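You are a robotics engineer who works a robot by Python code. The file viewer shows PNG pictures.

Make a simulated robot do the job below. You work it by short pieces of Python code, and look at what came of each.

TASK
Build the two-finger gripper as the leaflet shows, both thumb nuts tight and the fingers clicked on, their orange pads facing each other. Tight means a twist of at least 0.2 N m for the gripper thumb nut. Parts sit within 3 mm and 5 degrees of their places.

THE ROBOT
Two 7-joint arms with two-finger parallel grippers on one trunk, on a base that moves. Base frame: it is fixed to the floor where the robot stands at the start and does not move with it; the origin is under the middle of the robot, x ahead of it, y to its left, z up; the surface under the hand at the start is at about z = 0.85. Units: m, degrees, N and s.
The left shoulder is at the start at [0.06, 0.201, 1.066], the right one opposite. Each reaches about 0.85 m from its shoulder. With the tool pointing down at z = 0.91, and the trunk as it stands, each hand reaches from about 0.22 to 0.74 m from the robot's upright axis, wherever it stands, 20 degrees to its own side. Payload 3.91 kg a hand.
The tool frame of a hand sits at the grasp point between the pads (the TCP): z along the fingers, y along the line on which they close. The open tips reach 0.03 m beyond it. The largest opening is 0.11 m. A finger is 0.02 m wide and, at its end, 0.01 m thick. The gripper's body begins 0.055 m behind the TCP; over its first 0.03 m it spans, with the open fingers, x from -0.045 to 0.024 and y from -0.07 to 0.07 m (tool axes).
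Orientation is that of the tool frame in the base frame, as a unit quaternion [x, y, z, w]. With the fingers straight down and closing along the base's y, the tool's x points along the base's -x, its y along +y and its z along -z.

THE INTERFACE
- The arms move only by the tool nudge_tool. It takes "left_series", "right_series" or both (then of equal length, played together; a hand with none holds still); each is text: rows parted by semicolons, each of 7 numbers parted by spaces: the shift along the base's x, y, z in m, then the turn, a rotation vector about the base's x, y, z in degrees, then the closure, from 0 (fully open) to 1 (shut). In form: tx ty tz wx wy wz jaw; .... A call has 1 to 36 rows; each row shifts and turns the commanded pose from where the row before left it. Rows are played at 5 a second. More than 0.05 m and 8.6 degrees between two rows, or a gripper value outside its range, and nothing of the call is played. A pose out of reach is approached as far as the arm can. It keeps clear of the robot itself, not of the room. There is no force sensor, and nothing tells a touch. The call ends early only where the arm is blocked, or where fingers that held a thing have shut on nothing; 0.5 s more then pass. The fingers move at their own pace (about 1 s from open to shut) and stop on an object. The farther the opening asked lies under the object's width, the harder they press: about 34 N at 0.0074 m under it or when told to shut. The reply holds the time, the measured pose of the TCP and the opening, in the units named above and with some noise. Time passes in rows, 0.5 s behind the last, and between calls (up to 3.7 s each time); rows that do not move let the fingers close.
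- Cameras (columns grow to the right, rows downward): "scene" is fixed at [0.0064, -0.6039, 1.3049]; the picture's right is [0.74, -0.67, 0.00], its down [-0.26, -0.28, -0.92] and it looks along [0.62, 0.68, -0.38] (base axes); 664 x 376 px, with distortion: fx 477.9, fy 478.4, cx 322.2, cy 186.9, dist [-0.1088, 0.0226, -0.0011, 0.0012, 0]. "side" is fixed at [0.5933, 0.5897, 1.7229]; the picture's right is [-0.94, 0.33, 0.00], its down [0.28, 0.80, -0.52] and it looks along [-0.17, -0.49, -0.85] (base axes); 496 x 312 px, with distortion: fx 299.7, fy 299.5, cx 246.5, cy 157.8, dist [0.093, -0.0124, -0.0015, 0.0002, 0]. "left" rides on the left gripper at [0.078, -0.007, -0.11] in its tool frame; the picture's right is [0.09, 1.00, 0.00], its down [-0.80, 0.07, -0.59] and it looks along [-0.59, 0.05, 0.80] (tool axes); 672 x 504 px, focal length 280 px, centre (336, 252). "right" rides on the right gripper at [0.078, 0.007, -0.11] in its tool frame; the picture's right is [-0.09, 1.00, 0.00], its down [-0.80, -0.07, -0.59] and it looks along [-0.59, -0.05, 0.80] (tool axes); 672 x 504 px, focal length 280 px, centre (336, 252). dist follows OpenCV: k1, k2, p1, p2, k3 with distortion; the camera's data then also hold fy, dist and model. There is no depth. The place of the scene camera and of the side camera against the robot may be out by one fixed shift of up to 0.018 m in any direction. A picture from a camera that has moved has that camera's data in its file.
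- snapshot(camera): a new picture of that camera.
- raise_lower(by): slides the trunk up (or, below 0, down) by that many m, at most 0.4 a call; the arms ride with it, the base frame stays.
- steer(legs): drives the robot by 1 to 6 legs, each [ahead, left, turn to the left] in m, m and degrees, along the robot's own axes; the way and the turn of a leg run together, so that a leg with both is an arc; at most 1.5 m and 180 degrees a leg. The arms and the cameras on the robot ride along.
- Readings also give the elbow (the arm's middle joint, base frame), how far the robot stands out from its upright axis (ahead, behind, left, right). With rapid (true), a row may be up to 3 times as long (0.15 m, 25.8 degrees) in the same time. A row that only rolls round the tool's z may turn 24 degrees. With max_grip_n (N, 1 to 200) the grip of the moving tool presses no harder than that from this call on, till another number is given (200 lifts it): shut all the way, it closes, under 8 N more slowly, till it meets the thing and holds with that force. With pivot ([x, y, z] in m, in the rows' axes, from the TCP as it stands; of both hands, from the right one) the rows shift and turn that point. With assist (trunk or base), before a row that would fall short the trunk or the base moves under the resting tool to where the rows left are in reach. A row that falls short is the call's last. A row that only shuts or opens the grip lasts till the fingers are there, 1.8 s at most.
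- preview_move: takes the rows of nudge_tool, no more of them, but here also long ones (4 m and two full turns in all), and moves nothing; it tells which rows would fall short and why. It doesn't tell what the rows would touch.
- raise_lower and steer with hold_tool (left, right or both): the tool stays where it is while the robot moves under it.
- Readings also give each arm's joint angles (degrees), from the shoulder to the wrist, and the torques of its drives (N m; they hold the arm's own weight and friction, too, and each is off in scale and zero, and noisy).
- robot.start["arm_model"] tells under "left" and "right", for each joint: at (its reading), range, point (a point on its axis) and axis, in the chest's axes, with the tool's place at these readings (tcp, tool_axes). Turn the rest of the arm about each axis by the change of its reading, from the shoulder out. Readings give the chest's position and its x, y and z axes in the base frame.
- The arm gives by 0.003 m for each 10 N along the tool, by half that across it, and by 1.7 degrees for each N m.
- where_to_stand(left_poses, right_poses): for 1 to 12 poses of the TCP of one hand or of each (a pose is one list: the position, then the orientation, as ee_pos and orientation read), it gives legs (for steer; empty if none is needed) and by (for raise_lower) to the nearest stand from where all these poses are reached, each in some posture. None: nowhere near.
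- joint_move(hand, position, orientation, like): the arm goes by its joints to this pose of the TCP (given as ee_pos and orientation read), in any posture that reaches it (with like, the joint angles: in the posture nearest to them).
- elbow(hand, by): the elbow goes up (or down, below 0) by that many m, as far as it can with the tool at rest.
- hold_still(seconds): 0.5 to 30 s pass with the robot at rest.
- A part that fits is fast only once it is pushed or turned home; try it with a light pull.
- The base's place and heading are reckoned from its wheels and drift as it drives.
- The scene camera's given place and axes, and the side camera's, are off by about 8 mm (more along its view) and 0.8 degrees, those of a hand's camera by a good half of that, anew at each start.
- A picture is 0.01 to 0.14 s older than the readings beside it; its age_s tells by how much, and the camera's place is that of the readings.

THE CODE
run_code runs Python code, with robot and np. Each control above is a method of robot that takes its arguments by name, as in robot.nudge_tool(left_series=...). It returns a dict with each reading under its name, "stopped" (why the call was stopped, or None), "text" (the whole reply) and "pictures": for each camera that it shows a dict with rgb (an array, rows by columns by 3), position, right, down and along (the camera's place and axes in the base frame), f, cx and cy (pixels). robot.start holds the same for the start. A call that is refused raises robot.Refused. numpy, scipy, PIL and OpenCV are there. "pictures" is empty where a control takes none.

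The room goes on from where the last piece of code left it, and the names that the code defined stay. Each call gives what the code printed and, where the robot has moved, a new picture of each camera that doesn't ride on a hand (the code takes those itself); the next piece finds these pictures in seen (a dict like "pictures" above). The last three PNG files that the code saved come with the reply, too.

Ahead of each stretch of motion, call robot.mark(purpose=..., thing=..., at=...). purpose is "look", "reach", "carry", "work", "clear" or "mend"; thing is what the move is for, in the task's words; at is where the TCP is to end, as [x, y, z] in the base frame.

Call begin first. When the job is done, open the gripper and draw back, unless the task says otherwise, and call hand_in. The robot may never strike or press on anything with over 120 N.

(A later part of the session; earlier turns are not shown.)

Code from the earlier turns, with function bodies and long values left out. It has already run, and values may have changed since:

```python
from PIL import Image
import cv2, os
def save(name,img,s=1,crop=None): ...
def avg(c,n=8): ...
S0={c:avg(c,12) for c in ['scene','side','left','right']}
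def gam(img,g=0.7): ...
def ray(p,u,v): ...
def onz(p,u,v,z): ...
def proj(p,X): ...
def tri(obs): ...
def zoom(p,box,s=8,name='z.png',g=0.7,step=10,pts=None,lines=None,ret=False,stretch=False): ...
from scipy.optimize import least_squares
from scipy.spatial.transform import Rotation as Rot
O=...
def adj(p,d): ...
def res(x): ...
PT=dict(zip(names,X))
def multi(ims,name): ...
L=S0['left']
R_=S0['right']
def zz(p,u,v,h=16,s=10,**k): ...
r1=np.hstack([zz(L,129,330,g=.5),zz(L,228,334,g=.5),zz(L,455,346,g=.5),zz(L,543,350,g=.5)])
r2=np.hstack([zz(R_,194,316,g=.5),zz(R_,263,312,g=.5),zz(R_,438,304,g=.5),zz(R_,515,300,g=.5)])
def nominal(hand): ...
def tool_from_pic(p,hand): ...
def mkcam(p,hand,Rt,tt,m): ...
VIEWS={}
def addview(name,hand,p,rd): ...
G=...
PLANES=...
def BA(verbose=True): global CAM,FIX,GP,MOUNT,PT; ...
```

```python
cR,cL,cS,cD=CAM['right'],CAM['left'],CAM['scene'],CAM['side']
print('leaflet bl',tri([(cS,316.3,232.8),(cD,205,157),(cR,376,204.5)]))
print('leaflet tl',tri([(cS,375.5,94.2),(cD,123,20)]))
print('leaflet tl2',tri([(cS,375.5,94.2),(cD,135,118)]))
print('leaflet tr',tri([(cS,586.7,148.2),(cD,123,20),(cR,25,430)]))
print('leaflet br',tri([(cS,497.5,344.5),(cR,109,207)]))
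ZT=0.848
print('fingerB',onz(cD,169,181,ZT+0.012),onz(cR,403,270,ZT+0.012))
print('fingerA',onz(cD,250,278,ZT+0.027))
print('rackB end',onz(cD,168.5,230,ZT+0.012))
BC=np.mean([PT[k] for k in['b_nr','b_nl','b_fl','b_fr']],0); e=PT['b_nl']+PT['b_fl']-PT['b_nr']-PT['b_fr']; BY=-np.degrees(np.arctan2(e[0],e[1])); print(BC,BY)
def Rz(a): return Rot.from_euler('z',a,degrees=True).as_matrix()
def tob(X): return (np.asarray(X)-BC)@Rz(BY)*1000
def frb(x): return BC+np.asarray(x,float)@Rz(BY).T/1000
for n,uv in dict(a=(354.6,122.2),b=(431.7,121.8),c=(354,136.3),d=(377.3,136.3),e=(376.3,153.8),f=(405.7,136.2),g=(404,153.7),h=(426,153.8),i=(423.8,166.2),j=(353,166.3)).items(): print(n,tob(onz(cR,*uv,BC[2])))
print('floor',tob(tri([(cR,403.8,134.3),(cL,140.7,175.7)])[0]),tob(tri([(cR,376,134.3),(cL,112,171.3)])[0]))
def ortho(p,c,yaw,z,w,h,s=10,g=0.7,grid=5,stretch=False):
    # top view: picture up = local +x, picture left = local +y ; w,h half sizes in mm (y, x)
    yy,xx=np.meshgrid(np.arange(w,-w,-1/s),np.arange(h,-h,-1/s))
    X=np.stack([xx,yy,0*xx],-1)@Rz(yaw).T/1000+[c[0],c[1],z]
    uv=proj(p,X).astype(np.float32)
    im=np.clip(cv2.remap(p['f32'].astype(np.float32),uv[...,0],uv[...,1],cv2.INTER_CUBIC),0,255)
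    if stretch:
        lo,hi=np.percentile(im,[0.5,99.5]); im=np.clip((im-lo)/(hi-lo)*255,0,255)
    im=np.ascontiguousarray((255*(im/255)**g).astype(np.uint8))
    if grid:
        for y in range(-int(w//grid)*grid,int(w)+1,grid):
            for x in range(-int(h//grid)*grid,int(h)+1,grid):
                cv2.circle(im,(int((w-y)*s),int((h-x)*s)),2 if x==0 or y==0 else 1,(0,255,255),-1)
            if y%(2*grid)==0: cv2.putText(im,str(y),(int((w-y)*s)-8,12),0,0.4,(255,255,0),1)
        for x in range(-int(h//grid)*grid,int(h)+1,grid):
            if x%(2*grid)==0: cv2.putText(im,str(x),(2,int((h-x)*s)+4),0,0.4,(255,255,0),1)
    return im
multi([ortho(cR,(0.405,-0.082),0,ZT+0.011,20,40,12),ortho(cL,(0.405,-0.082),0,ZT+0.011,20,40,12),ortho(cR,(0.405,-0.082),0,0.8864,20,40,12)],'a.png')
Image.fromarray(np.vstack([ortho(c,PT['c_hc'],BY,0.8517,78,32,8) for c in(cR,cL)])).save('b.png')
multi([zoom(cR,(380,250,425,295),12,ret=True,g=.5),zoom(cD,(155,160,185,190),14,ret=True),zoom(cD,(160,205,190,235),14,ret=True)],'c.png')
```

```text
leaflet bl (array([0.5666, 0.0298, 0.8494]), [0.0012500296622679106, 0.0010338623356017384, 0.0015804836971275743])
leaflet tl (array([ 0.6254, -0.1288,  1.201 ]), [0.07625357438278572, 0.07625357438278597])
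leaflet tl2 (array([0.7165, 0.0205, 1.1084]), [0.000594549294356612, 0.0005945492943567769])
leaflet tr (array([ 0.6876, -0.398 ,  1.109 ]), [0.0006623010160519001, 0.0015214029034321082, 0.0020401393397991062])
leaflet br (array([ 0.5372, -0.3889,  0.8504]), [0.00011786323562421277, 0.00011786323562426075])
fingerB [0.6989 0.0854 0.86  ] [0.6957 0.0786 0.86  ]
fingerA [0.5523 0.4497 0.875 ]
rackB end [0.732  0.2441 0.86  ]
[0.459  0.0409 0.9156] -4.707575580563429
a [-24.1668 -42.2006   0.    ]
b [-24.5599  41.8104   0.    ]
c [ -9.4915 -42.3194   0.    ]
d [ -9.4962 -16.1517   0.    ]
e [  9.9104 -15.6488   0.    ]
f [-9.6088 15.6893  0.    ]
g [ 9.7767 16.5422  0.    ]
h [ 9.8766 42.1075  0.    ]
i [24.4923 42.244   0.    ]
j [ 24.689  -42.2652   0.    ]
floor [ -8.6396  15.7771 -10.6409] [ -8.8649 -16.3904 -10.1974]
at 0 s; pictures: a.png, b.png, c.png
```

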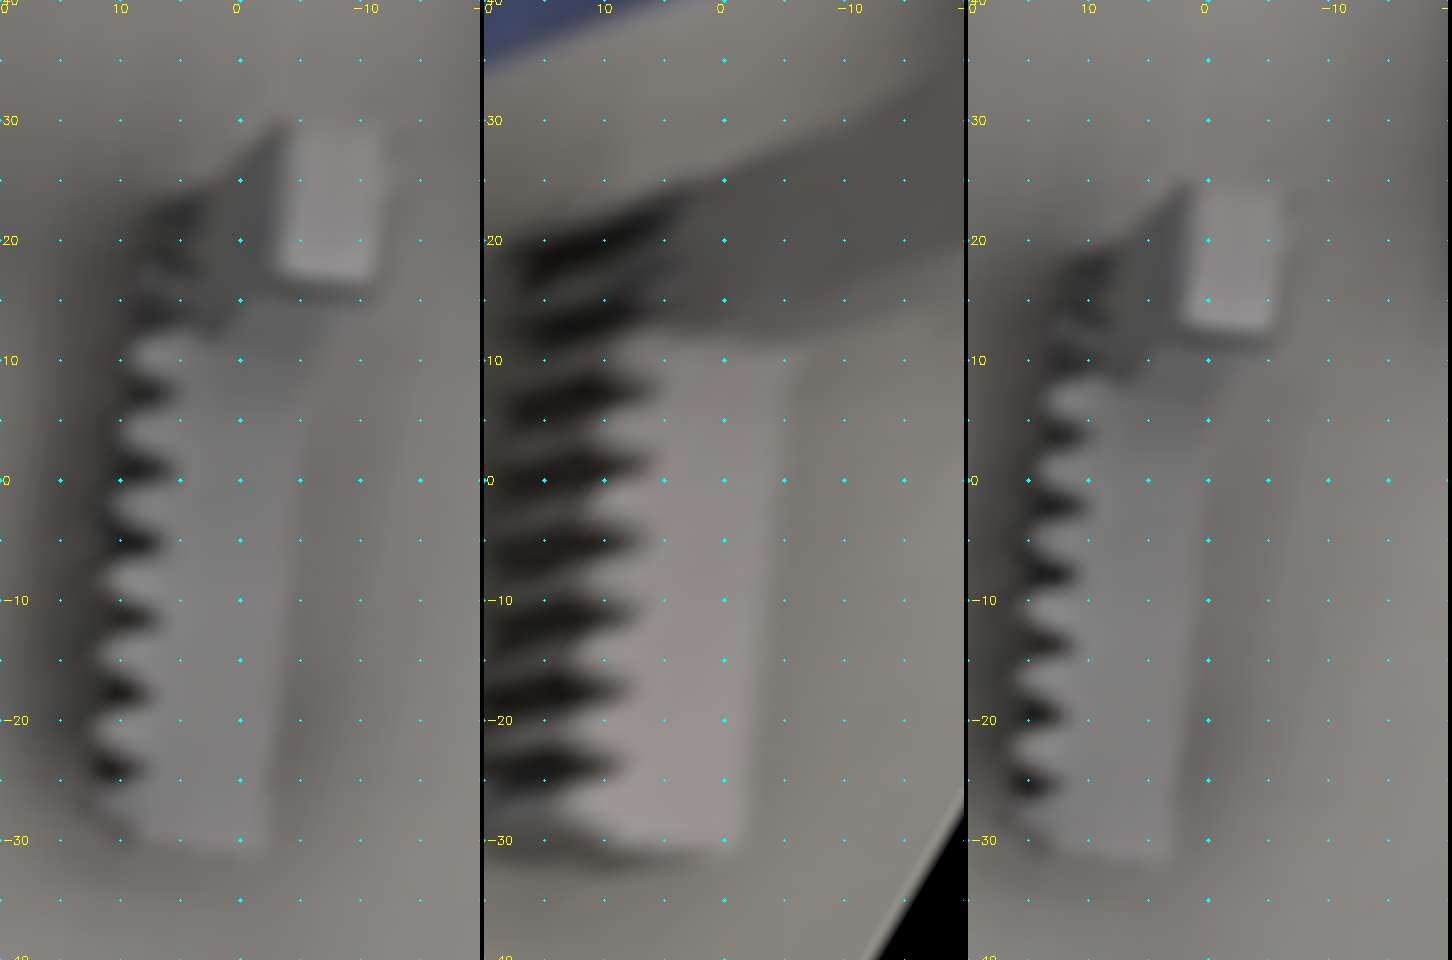

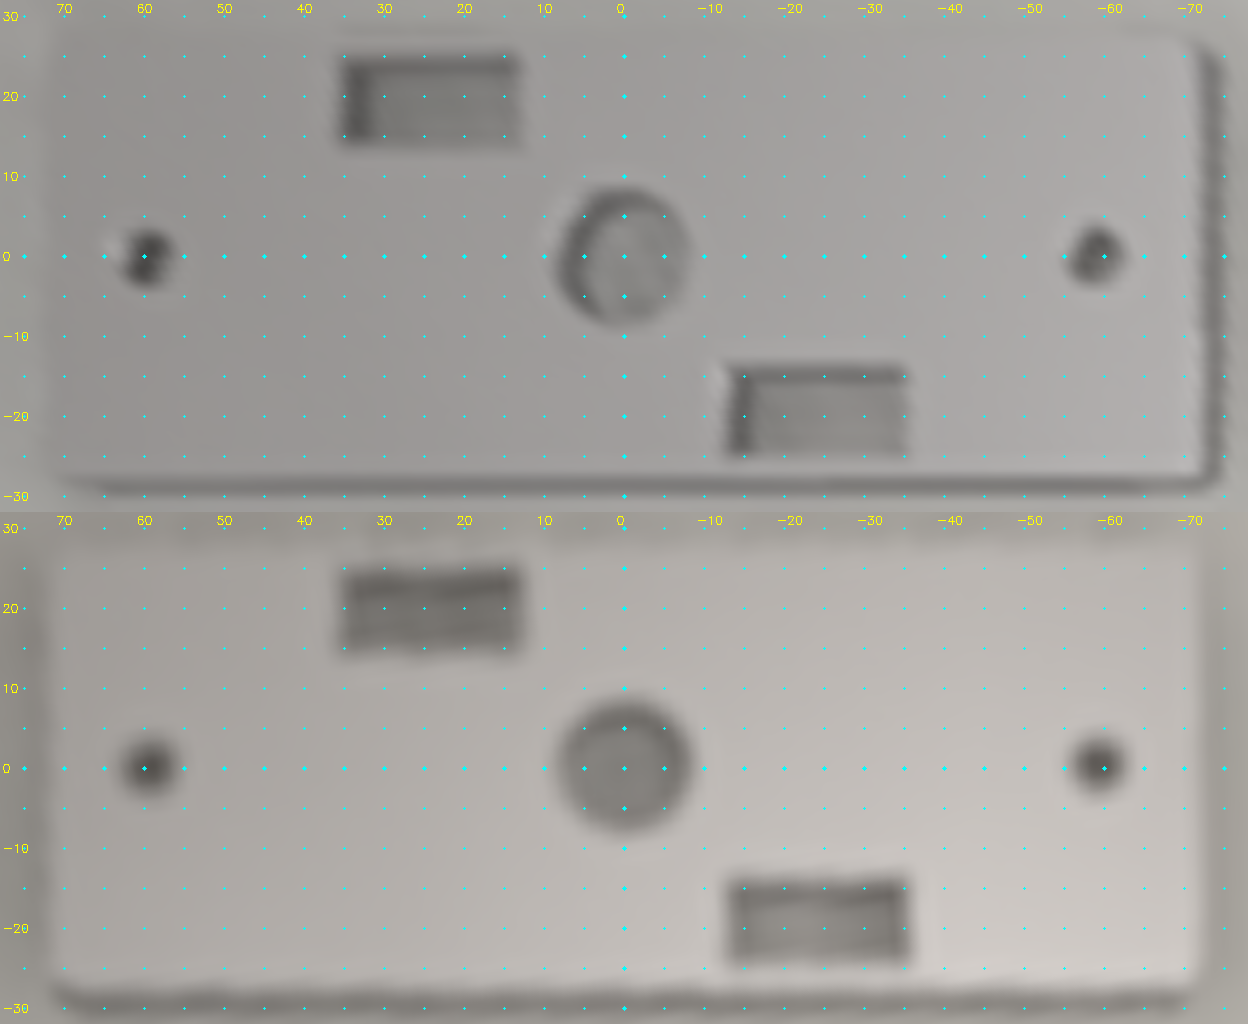

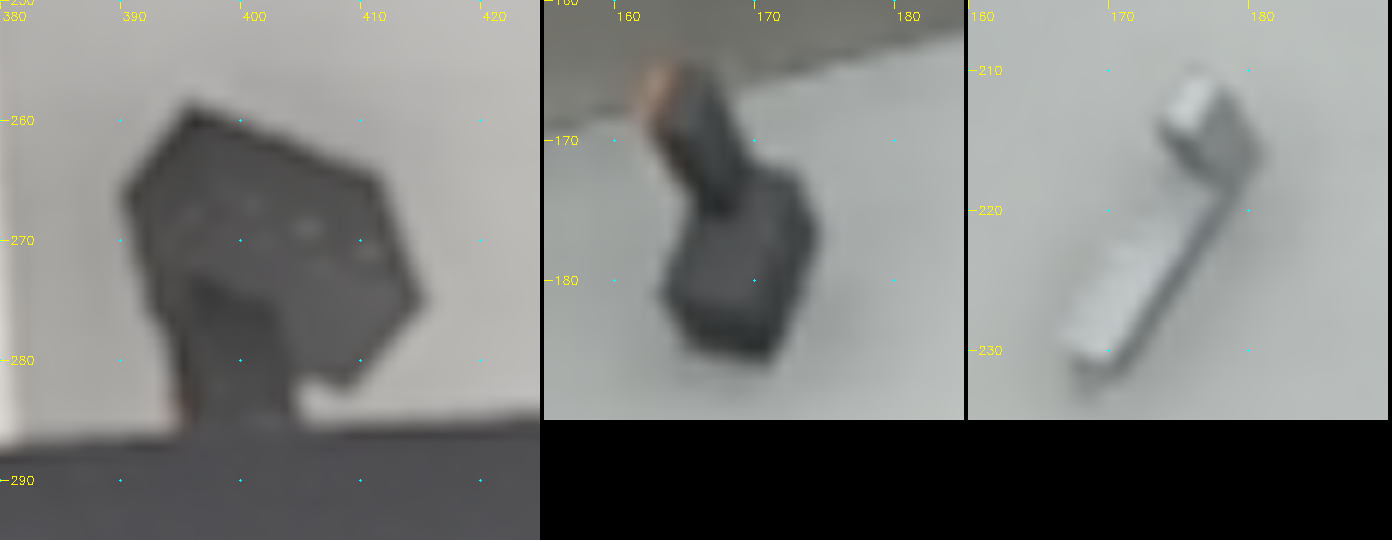

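```python
R0=Rot.from_quat([0,1,0,0])
def ori(yaw): return Rot.from_euler('z',yaw,degrees=True)*R0
def pose(p,yaw): return [float(v) for v in list(p)+list(ori(yaw).as_quat())]
for nm,ps in dict(rackB=[pose((0.6975,0.2117,0.90),-137),pose((0.6975,0.2117,0.96),-137)],fB=[pose((0.695,0.075,0.92),-60),pose((0.695,0.075,0.99),-60)]).items():
    r=robot.where_to_stand(left_poses=ps); print(nm,r['text'])
print('table edge',onz(cL,220,0,ZT),onz(cL,567,74,ZT),onz(cD,251,50,ZT),onz(cD,349,290,ZT))
print('base rim',onz(cL,280,13,0.3),onz(cL,280,13,0.15))
zoom(cD,(250,0,496,312),4,'a.png',g=0.5,step=0)
zoom(cS,(0,150,340,376),4,'b.png',g=0.5,step=0)
```

```text
rackB legs: [[0.225, 0.0, 0.0]]
by: -0.2
fB legs: [[0.225, -0.075, 0.0]]
by: -0.2
table edge [0.2785 0.1605 0.848 ] [0.3104 0.5532 0.848 ] [ 0.2322 -0.4343  0.848 ] [0.3129 0.5567 0.848 ]
base rim [0.25   0.1367 0.3   ] [0.2408 0.1135 0.15  ]
at 0 s; pictures: scene, side, a.png, b.png
```

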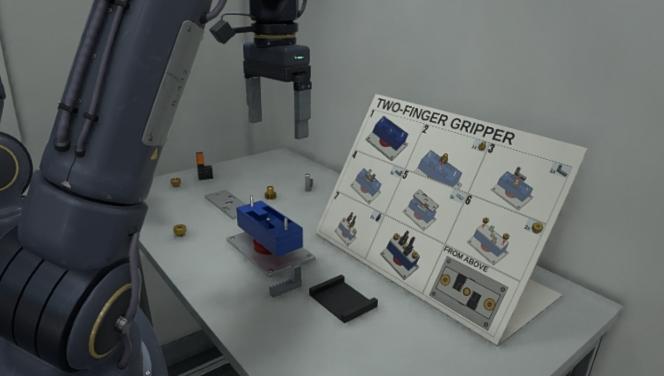

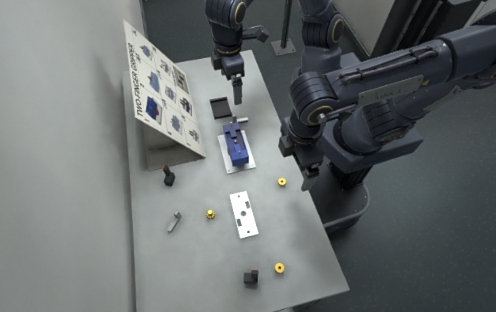

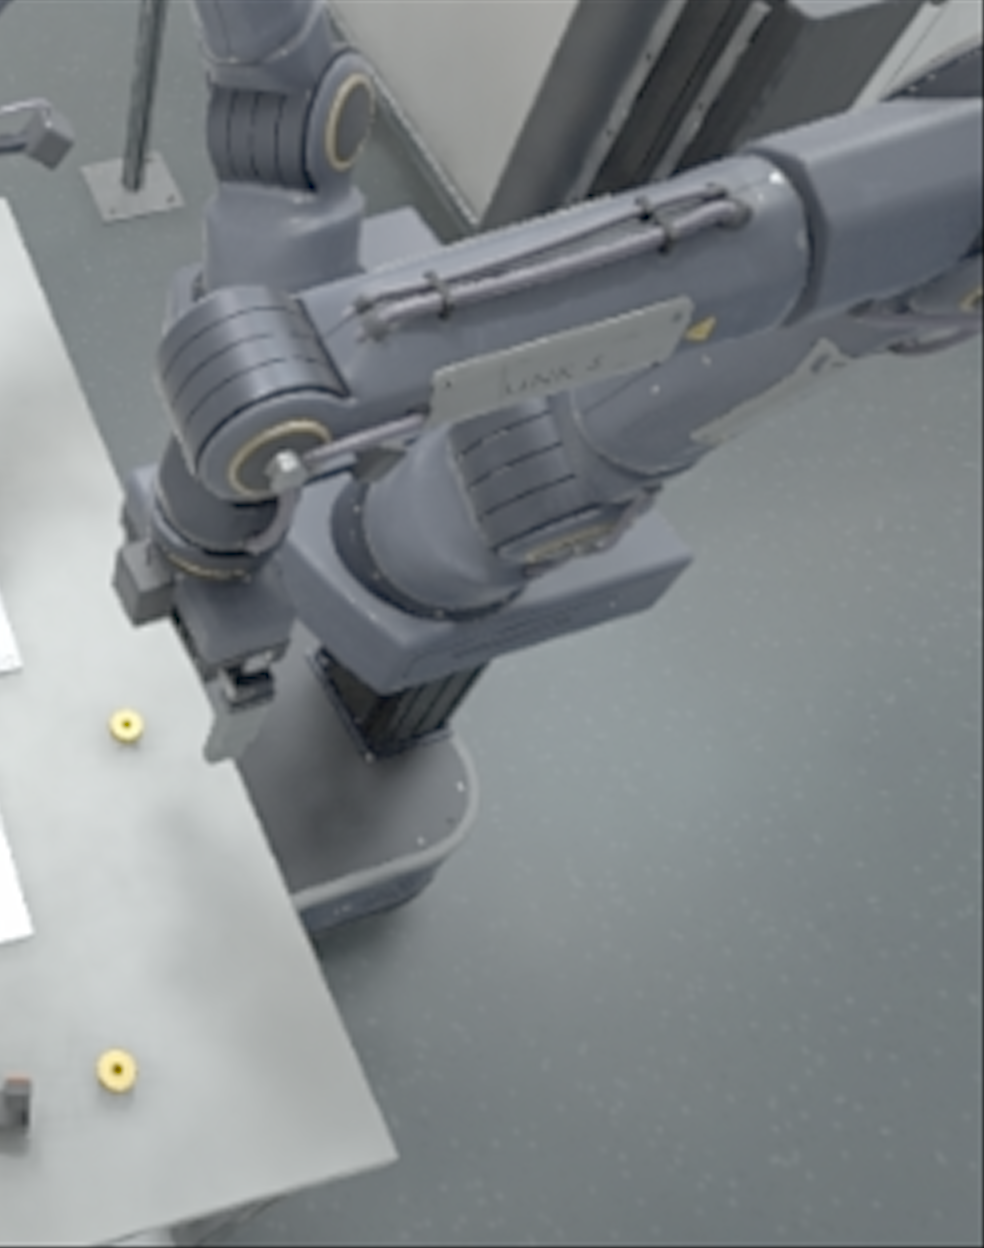

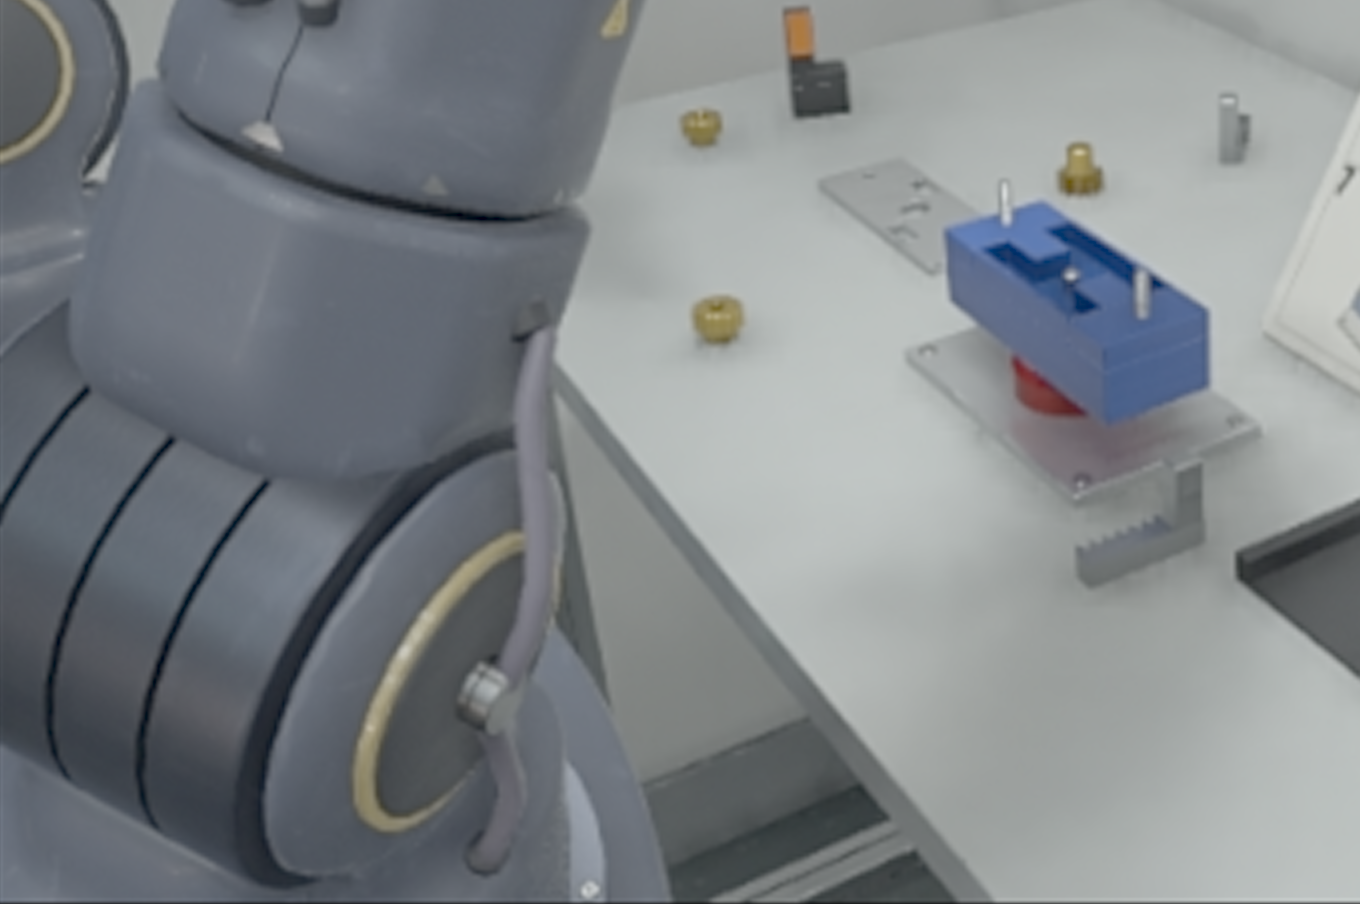

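```python
for z in(0.78,0.82,0.86): print('chest corner',onz(cD,347.5,172.5,z),onz(cD,423,139,z))
print('front bar proj',proj(cS,np.array([[0.34,0.52,0.15],[0.34,0.52,0.3],[0.5,0.5,0.15],[0.7,0.5,0.15]])))
o,d=ray(cS,205,368); print('bar at y=.5',o+d*(0.5-o[1])/d[1])
def rows2s(rows): return '; '.join(' '.join('%.5f'%v for v in r) for r in rows)
p0=np.array(robot.start['left_ee_pos'])
for tgt,yaw in [((0.6975,0.2117,0.96),-137),((0.695,0.075,0.99),-60)]:
    d=np.array(tgt)-p0
    r=robot.preview_move(left_series=rows2s([list(d)+[0,0,yaw,0.5],[0,0,-0.06,0,0,0,0.5]])); print(r['text'])
AM=robot.start['arm_model']
def fk(hand,q,full=False):
    m=AM[hand]; R=np.eye(3); t=np.zeros(3); pts=[];axs=[]
    for a0,pt,ax,qi in zip(m['at'],m['point'],m['axis'],q):
        pt=np.array(pt);ax=np.array(ax)/np.linalg.norm(ax); pts.append(R@pt+t); axs.append(R@ax)
        Ri=Rot.from_rotvec(ax*np.radians(qi-a0)).as_matrix(); t=t+R@(pt-Ri@pt); R=R@Ri
    p=R@np.array(m['tcp'])+t; Rt=R@np.array(m['tool_axes']).T
    return (p,Rt,np.array(pts),np.array(axs)) if full else (p,Rt)
for j4 in(2,10,20,30,40,50):
    q=list(AM['left']['at']);q[3]=j4; pts=fk('left',q,True)[2]; print(j4,np.linalg.norm(pts[5]-pts[1]))
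```

```text
chest corner [0.1012 0.2164 0.78  ] [-0.227   0.1806  0.78  ]
chest corner [0.1227 0.2322 0.82  ] [-0.1917  0.1979  0.82  ]
chest corner [0.1441 0.2481 0.86  ] [-0.1563  0.2153  0.86  ]
front bar proj [[157.2829 396.7655]
 [149.338  360.2511]
 [205.5896 376.2404]
 [256.1383 348.7561]]
bar at y=.5 [0.5023 0.5    0.1845]
every row is in reach
left hand would fall short: row 1, 2 (row 1: joint 4 at its end (1 is at the shoulder); short by 0.009 m and 1.0 degrees; another posture of the arm reaches the last pose; with assist the robot looks for a place from which the rows are in reach)
2 0.6499068646113436
10 0.6475365159136338
20 0.6401472881805006
30 0.6278944633291856
40 0.6108717915477556
50 0.5892095872108747
at 0 s; pictures: scene, side
```

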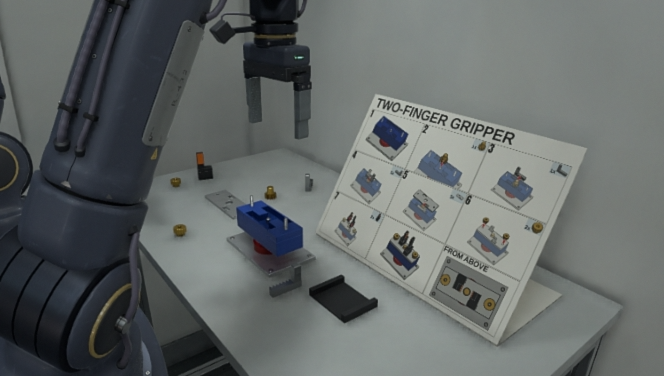

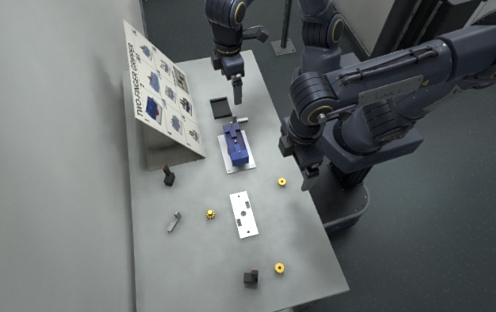

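```python
robot.mark(purpose='reach',thing='parts at the far side of the table (step up to it)',at=[0.442,0.287,1.132])
RD=robot.steer(legs=[[0.06,0,0]])
print(RD['text'])
print(RD['pictures'].keys())
```

```text
time_s: 1.6
left_ee_pos: [0.4405, 0.2863, 1.1325]
left_orientation: [0.0, 1.0, 0.0, -0.001]
left_finger_gap: 0.1099
left_joint angles: [-1.6, 2.2, 1.0, 97.5, -20.2, 81.8, 5.8]
left_joint torques: [-2.44, -6.35, 2.54, -6.19, 0.05, -0.06, 0.04]
left_elbow: [0.1312, 0.3164, 1.3814]
right_ee_pos: [0.5031, -0.0122, 1.1297]
right_orientation: [0.0, 1.0, -0.001, -0.001]
right_finger_gap: 0.11
right_joint angles: [-31.2, 30.9, 5.8, 78.1, -19.1, 84.0, 40.7]
right_joint torques: [-3.47, -10.31, 1.73, -5.74, 0.14, 0.14, -0.07]
right_elbow: [0.2663, -0.2169, 1.3677]
trunk travel left (down, up): [-0.51, 0.08]
robot x, y, heading: [0.0599, 0.0049, -0.2]
stands out: [0.498, 0.287, 0.381, 0.296]
chest position: [0.0603, 0.0012, 1.0668]
chest axes: [[1.0, -0.0005, -0.0014], [0.0005, 1.0, -0.0006], [0.0014, 0.0006, 1.0]]
dict_keys([])
at 2 s; pictures: scene, side
```

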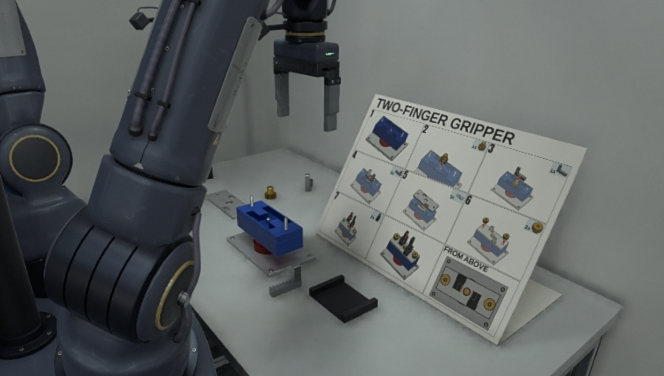

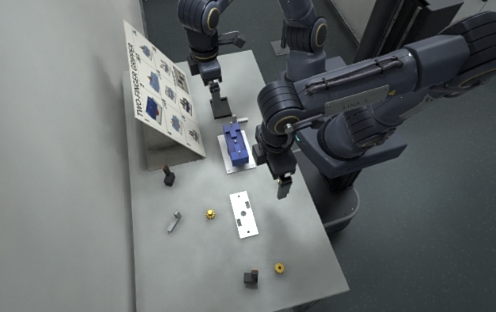

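```python
def look(name,hand,n=6):
    p=avg(hand,n); addview(name,hand,p,RD); w=VIEWS[name]
    CAM[name]=mkcam(p,hand,w['R'],w['t'],MOUNT[hand]); return CAM[name]
l1=look('l1','left'); r1=look('r1','right')
zoom(l1,(0,0,672,330),2,'a.png',pts=list(PT.values()),step=0)
zoom(r1,(0,0,672,330),2,'b.png',pts=list(PT.values()),step=0)
```

```text
l1 pic [0.4392 0.2867 1.1323] read [0.4405 0.2863 1.1325] dR [-0.1301 -0.0619 -0.0034]
r1 pic [ 0.5044 -0.0137  1.1296] read [ 0.5031 -0.0122  1.1297] dR [ 0.0127 -0.0375 -0.1047]
at 2 s; pictures: a.png, b.png
```

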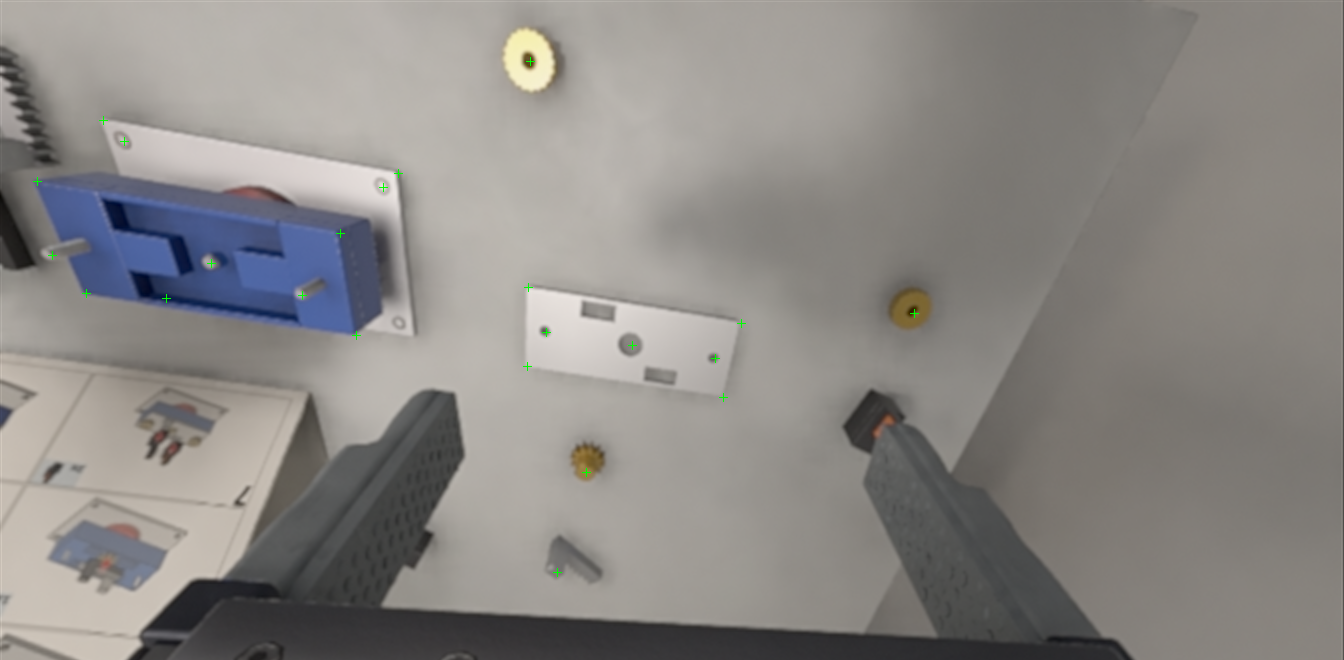

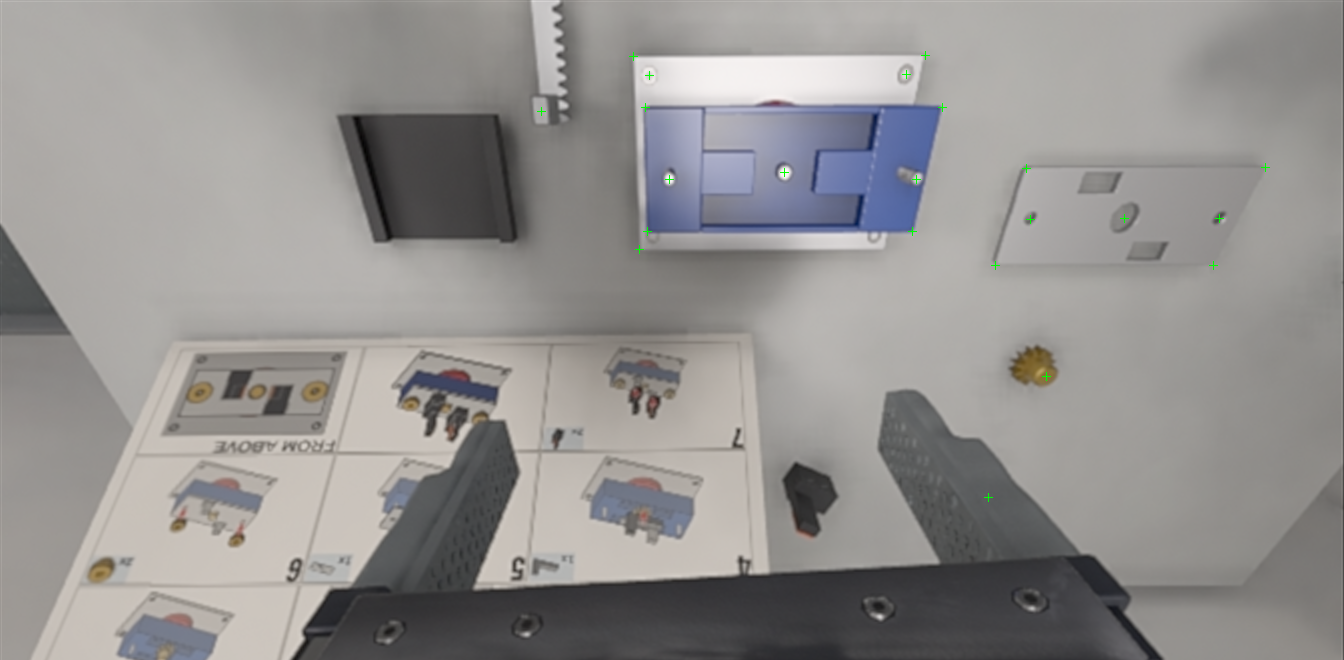

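```python
CMD=dict(left=dict(p=np.array([0.4400,0.2866,1.1325]),R=ori(0),c=0.0),right=dict(p=np.array([0.5038,-0.0130,1.1296]),R=ori(0),c=0.0))
LOG=[]
def clo(g): return float(np.clip(1-g/0.11,0,1))
def plan(hand,wps,v=0.04,w=8.0,n=None,smooth=True):
    """wps: list of (pos, Rot or yaw or None, gap or None). returns absolute samples"""
    s=CMD[hand]; Ps=[s['p']];Rs=[s['R']];Cs=[s['c']]
    for p,R,g in wps:
        Ps.append(Ps[-1] if p is None else np.array(p,float)); Rs.append(Rs[-1] if R is None else (R if isinstance(R,Rot) else ori(R))); Cs.append(Cs[-1] if g is None else clo(g))
    T=[0]
    for i in range(1,len(Ps)):
        T.append(T[-1]+max(np.linalg.norm(Ps[i]-Ps[i-1])/v,np.degrees((Rs[i]*Rs[i-1].inv()).magnitude())/w,abs(Cs[i]-Cs[i-1])/0.2,1e-6))
    T=np.array(T); N=int(np.ceil(T[-1]/0.8)) if smooth else int(np.ceil(T[-1]-1e-6))
    N=max(N,1)
    if n: N=max(N,n)
    u=np.arange(1,N+1)/N
    if smooth:
        a=0.2; u=np.where(u<a,u*u/(2*a),np.where(u>1-a,1-a-(1-u)**2/(2*a),u-a/2))/(1-a)
    out=[]
    for t in u*T[-1]:
        i=min(max(np.searchsorted(T,t-1e-12),1),len(T)-1); f=(t-T[i-1])/(T[i]-T[i-1])
        out.append([Ps[i-1]+f*(Ps[i]-Ps[i-1]),Rot.from_rotvec(f*(Rs[i]*Rs[i-1].inv()).as_rotvec())*Rs[i-1],Cs[i-1]+f*(Cs[i]-Cs[i-1])])
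    return out
def torows(hand,S):
    p,R=CMD[hand]['p'],CMD[hand]['R'];rows=[]
    for q,Q,c in S:
        rows.append(list(q-p)+list(np.degrees((Q*R.inv()).as_rotvec()))+[float(np.clip(c,0,1))]);p,R=q,Q
    return rows
def yawof(R): return float(np.degrees((R*R0.inv()).as_rotvec()[2]))
def report(h):
    e=np.degrees((Rot.from_quat(RD[h+'_orientation'])*CMD[h]['R'].inv()).as_rotvec())
    print(h,'cmd',CMD[h]['p'],'yaw %.1f'%yawof(CMD[h]['R']),'err mm',np.round((np.array(RD[h+'_ee_pos'])-CMD[h]['p'])*1000,1),'deg',np.round(e,2),'gap',RD[h+'_finger_gap'],'\n   q',RD[h+'_joint angles'],'tau',RD[h+'_joint torques'],'chest z',RD['chest position'][2])
def play(S,quiet=False,**kw):
    global RD
    args={h+'_series':rows2s(torows(h,s)) for h,s in S.items()}
    RD=robot.nudge_tool(**args,**kw)
    for h,s in S.items(): CMD[h]=dict(p=s[-1][0].copy(),R=s[-1][1],c=s[-1][2])
    LOG.append(dict(cmd={h:dict(CMD[h]) for h in CMD},rd={k:v for k,v in RD.items() if k!='pictures'},moved=list(S)))
    if RD['stopped']: print('STOPPED',RD['stopped'],RD['text'])
    if not quiet:
        for h in S: report(h)
    return RD['stopped']
def go(left=None,right=None,v=0.04,w=8.0,smooth=True,preview=False,quiet=False,**kw):
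    W={h:x for h,x in(('left',left),('right',right)) if x}
    n=max(len(plan(h,x,v,w,smooth=smooth)) for h,x in W.items())
    S={h:plan(h,x,v,w,n,smooth) for h,x in W.items()}
    if preview:
        print(n,robot.preview_move(**{h+'_series':rows2s(torows(h,s)) for h,s in S.items()})['text']); return
    for i in range(0,n,36):
        st=play({h:s[i:i+36] for h,s in S.items()},quiet=quiet,**kw)
        if st: return st
def mark(purpose,thing,at): robot.mark(purpose=purpose,thing=thing,at=[round(float(a),4) for a in at])
mark('reach','pinion (left hand) and first rack (right hand)',(0.6035,0.235,0.928))
go(left=[((0.6035,0.235,0.928),-5,0.04)],right=[((0.4234,-0.086,1.0),-5.5,0.03),((0.4234,-0.0841,0.938),-5.5,0.03)])
print(RD['text']); print(RD['pictures'].keys())
l2=look('l2','left'); r2=look('r2','right')
zoom(l2,(0,0,672,330),2,'a.png',pts=list(PT.values()),step=0)
zoom(r2,(0,0,672,330),2,'b.png',pts=list(PT.values()),step=0)
```

```text
left cmd [0.6035 0.235  0.928 ] yaw -5.0 err mm [-2.1 -2.2  0.5] deg [ 0.    0.   -0.04] gap 0.0399 
   q [0.2, 41.5, -0.6, 83.1, -23.6, 57.4, 7.6] tau [-5.42, -14.72, 2.49, -5.18, 0.06, 0.06, 0.04] chest z 1.0662
right cmd [ 0.4234 -0.0841  0.938 ] yaw -5.5 err mm [ 0.7 -1.7  2. ] deg [-0.11  0.12  0.23] gap 0.0298 
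   q [-25.0, 28.7, -0.8, 118.2, -25.9, 44.8, 49.9] tau [-2.6, -8.51, 1.39, -3.8, 0.12, 0.24, -0.1] chest z 1.0662
time_s: 4.5
left_ee_pos: [0.6014, 0.2328, 0.9285]
left_orientation: [0.044, 0.999, 0.0, 0.0]
left_finger_gap: 0.0399
left_joint angles: [0.2, 41.5, -0.6, 83.1, -23.6, 57.4, 7.6]
left_joint torques: [-5.42, -14.72, 2.49, -5.18, 0.06, 0.06, 0.04]
left_elbow: [0.3407, 0.289, 1.3042]
right_ee_pos: [0.4241, -0.0858, 0.94]
right_orientation: [0.046, 0.999, -0.001, -0.001]
right_finger_gap: 0.0298
right_joint angles: [-25.0, 28.7, -0.8, 118.2, -25.9, 44.8, 49.9]
right_joint torques: [-2.6, -8.51, 1.39, -3.8, 0.12, 0.24, -0.1]
right_elbow: [0.2642, -0.2387, 1.3657]
left joints allow a turn about the tool's z of: [200.0, -220.0]
right joints allow a turn about the tool's z of: [200.0, -260.0]
trunk travel left (down, up): [-0.51, 0.08]
robot x, y, heading: [0.0598, 0.0049, -0.2]
stands out: [0.592, 0.287, 0.355, 0.308]
chest position: [0.0604, -0.0001, 1.0662]
chest axes: [[1.0, -0.0004, -0.002], [0.0004, 1.0, -0.0003], [0.002, 0.0003, 1.0]]
dict_keys([])
l2 pic [0.6014 0.2336 0.9282] read [0.6014 0.2328 0.9285] dR [-0.0048 -0.0102  0.1252]
r2 pic [ 0.4231 -0.0841  0.9404] read [ 0.4241 -0.0858  0.94  ] dR [-0.0693 -0.0116 -0.2332]
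at 5 s; pictures: scene, side, a.png, b.png
```

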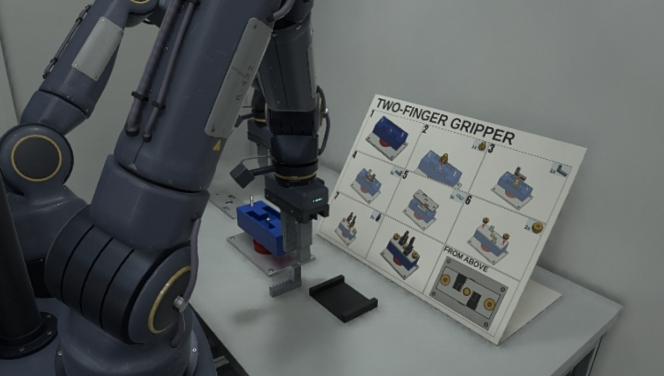

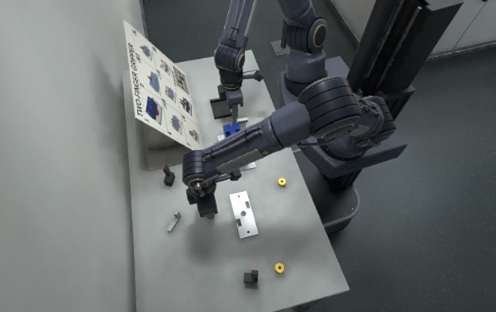

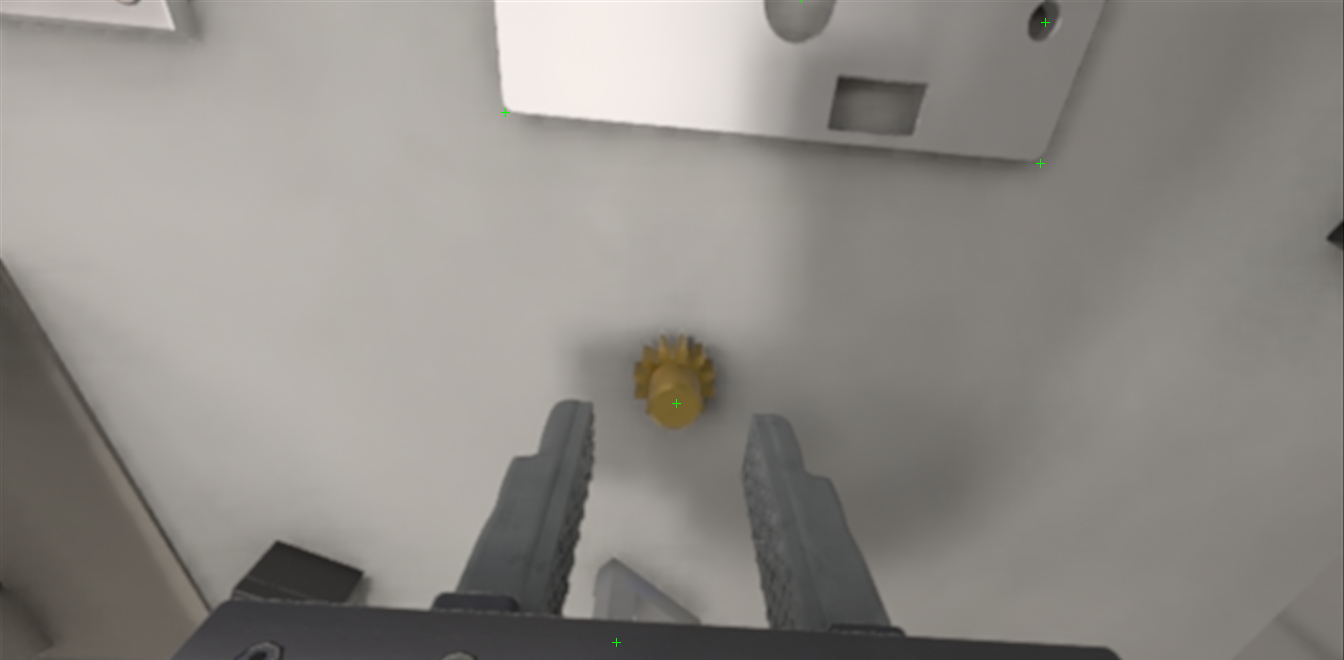

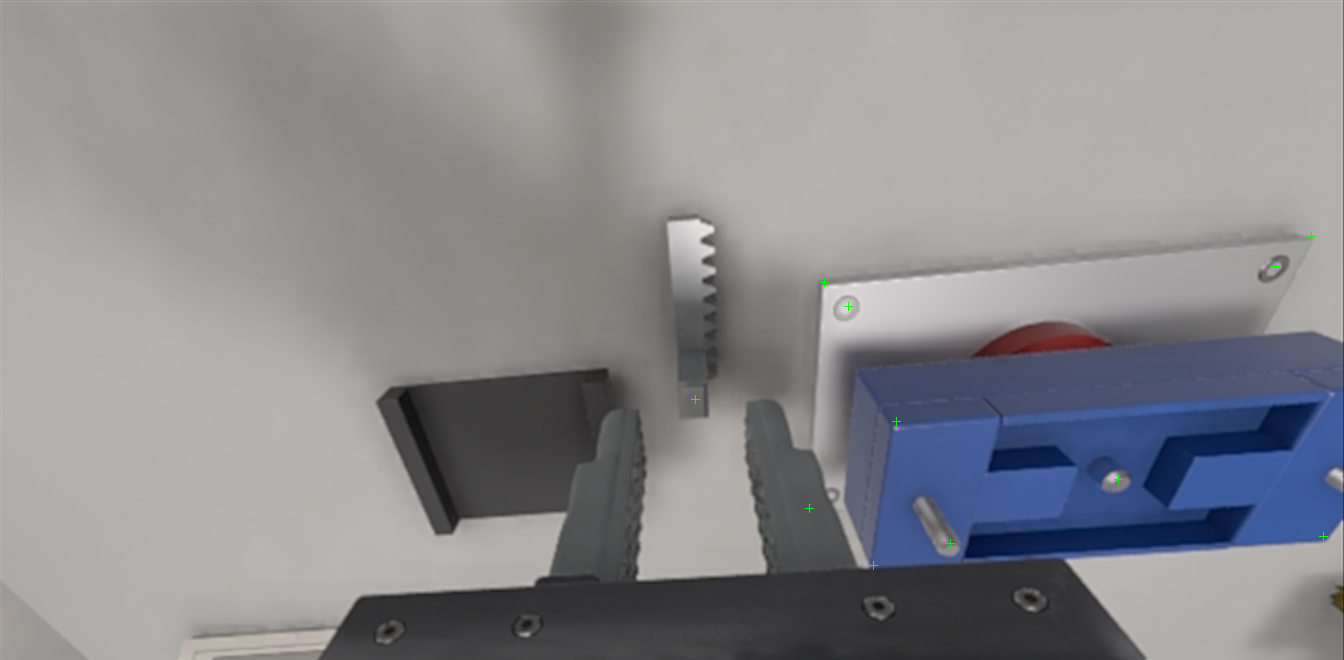

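```python
multi([zoom(l2,(310,162,365,220),13,ret=True,step=5),zoom(r2,(325,100,370,215),8,ret=True,step=5)],'a.png')
zoom(r2,(400,110,672,290),5,'b.png')
multi([ortho(l2,PT['pinion'],0,ZT+0.010,18,18,16),ortho(r2,(0.405,-0.082),-5.5,ZT+0.010,16,36,12)],'c.png')
```

```text
at 5 s; pictures: a.png, b.png, c.png
```

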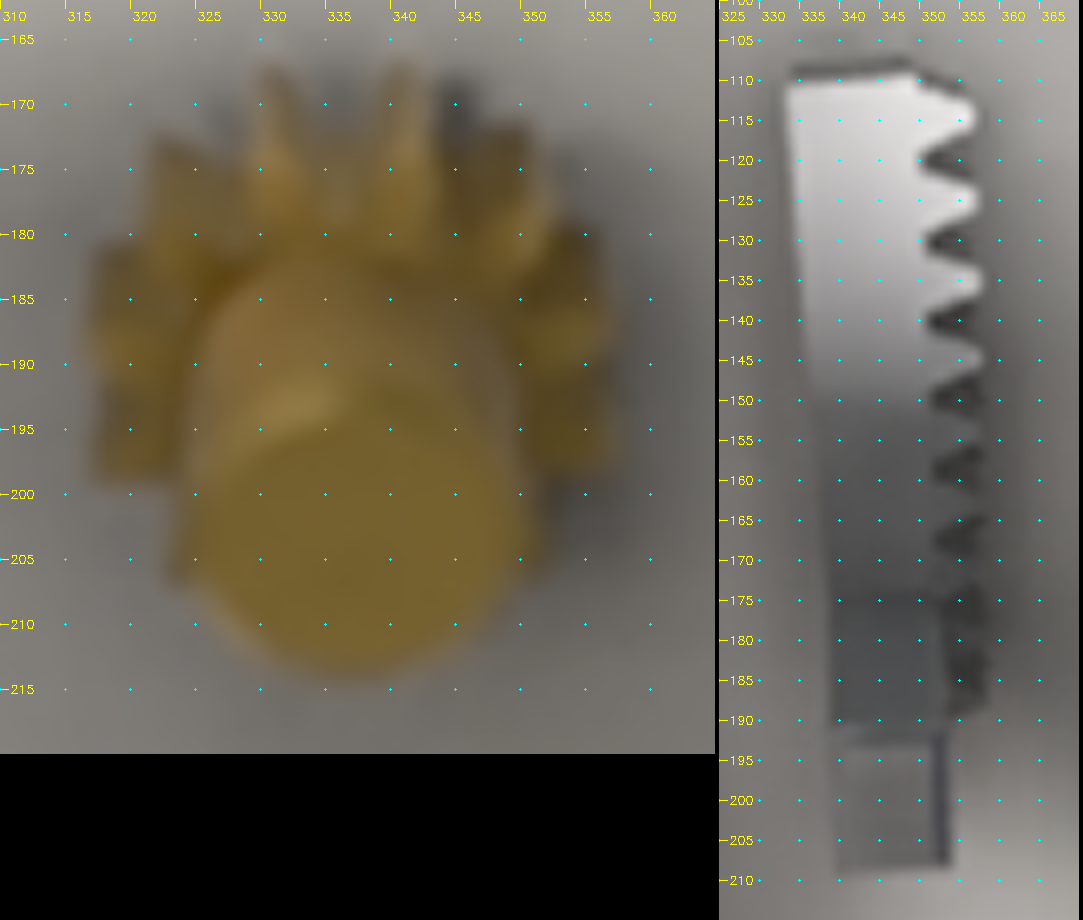

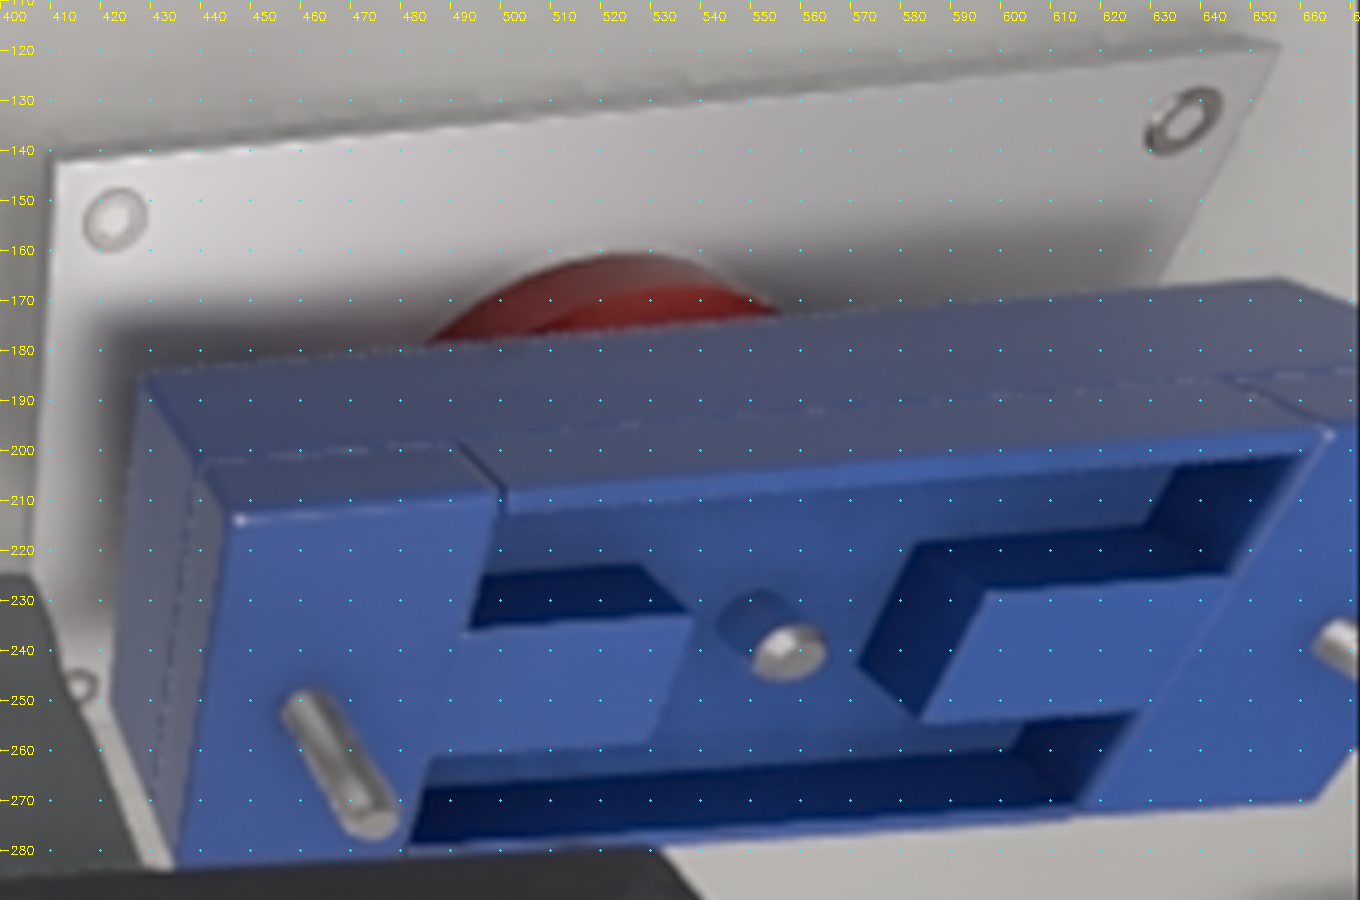

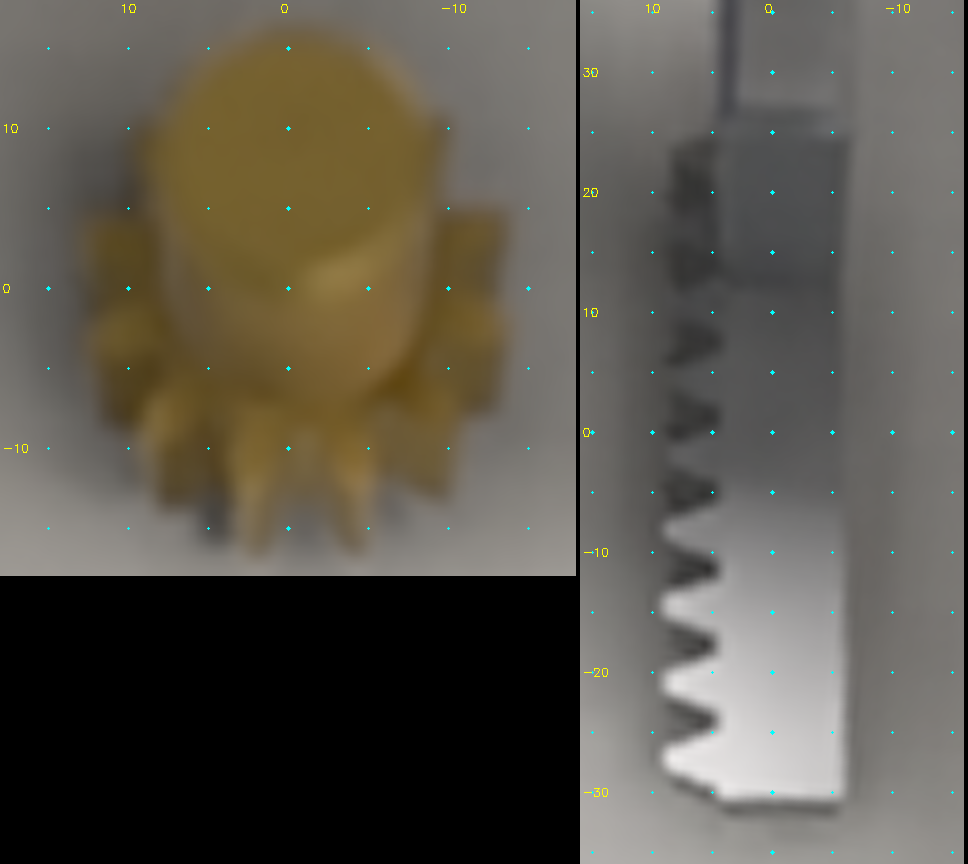

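```python
for n,uv in dict(pl_nr=(410.7,142.3),pl_nl=(656.3,119),sc_nr=(422.9,153.9),sc_nl=(636.6,134.3),b_nr=(446.8,212.8),b_fl=(662,270),b_fr=(434.7,283.7),pin=(558,240.6),st_r=(474.7,274),rackA_post=(346.4,200.3)).items(): O[n]['r2']=uv
O['pinion']['l2']=(337.2,203)
def sheet(c,names,h=9,s=11,cols=6,fn=None):
    T=[]
    for n in names:
        u,v=proj(c,PT[n])
        if not(3<u<669 and 3<v<310): continue
        u,v=round(u),round(v)
        im=zoom(c,(u-h,v-h,u+h,v+h),s,ret=True,step=0,stretch=True,g=0.9)
        for i in range(-8,9,2):
            for j in range(-8,9,2): cv2.circle(im,((h+i)*s,(h+j)*s),2 if i==j==0 else 0,(0,255,255),-1)
        cv2.putText(im,'%s %d,%d'%(n,u,v),(2,12),0,0.42,(255,255,0),1); T.append(np.pad(im,((0,200-im.shape[0]),(0,200-im.shape[1]),(0,0))))
    while len(T)%cols: T.append(0*T[0])
    im=np.vstack([np.hstack(T[i:i+cols]) for i in range(0,len(T),cols)])
    if fn: Image.fromarray(im).save(fn)
    return im
_=sheet(l1,list(PT),fn='a.png');_=sheet(r1,list(PT),fn='b.png');_=sheet(l2,list(PT),fn='c.png')
```

```text
at 5 s; pictures: a.png, b.png, c.png
```

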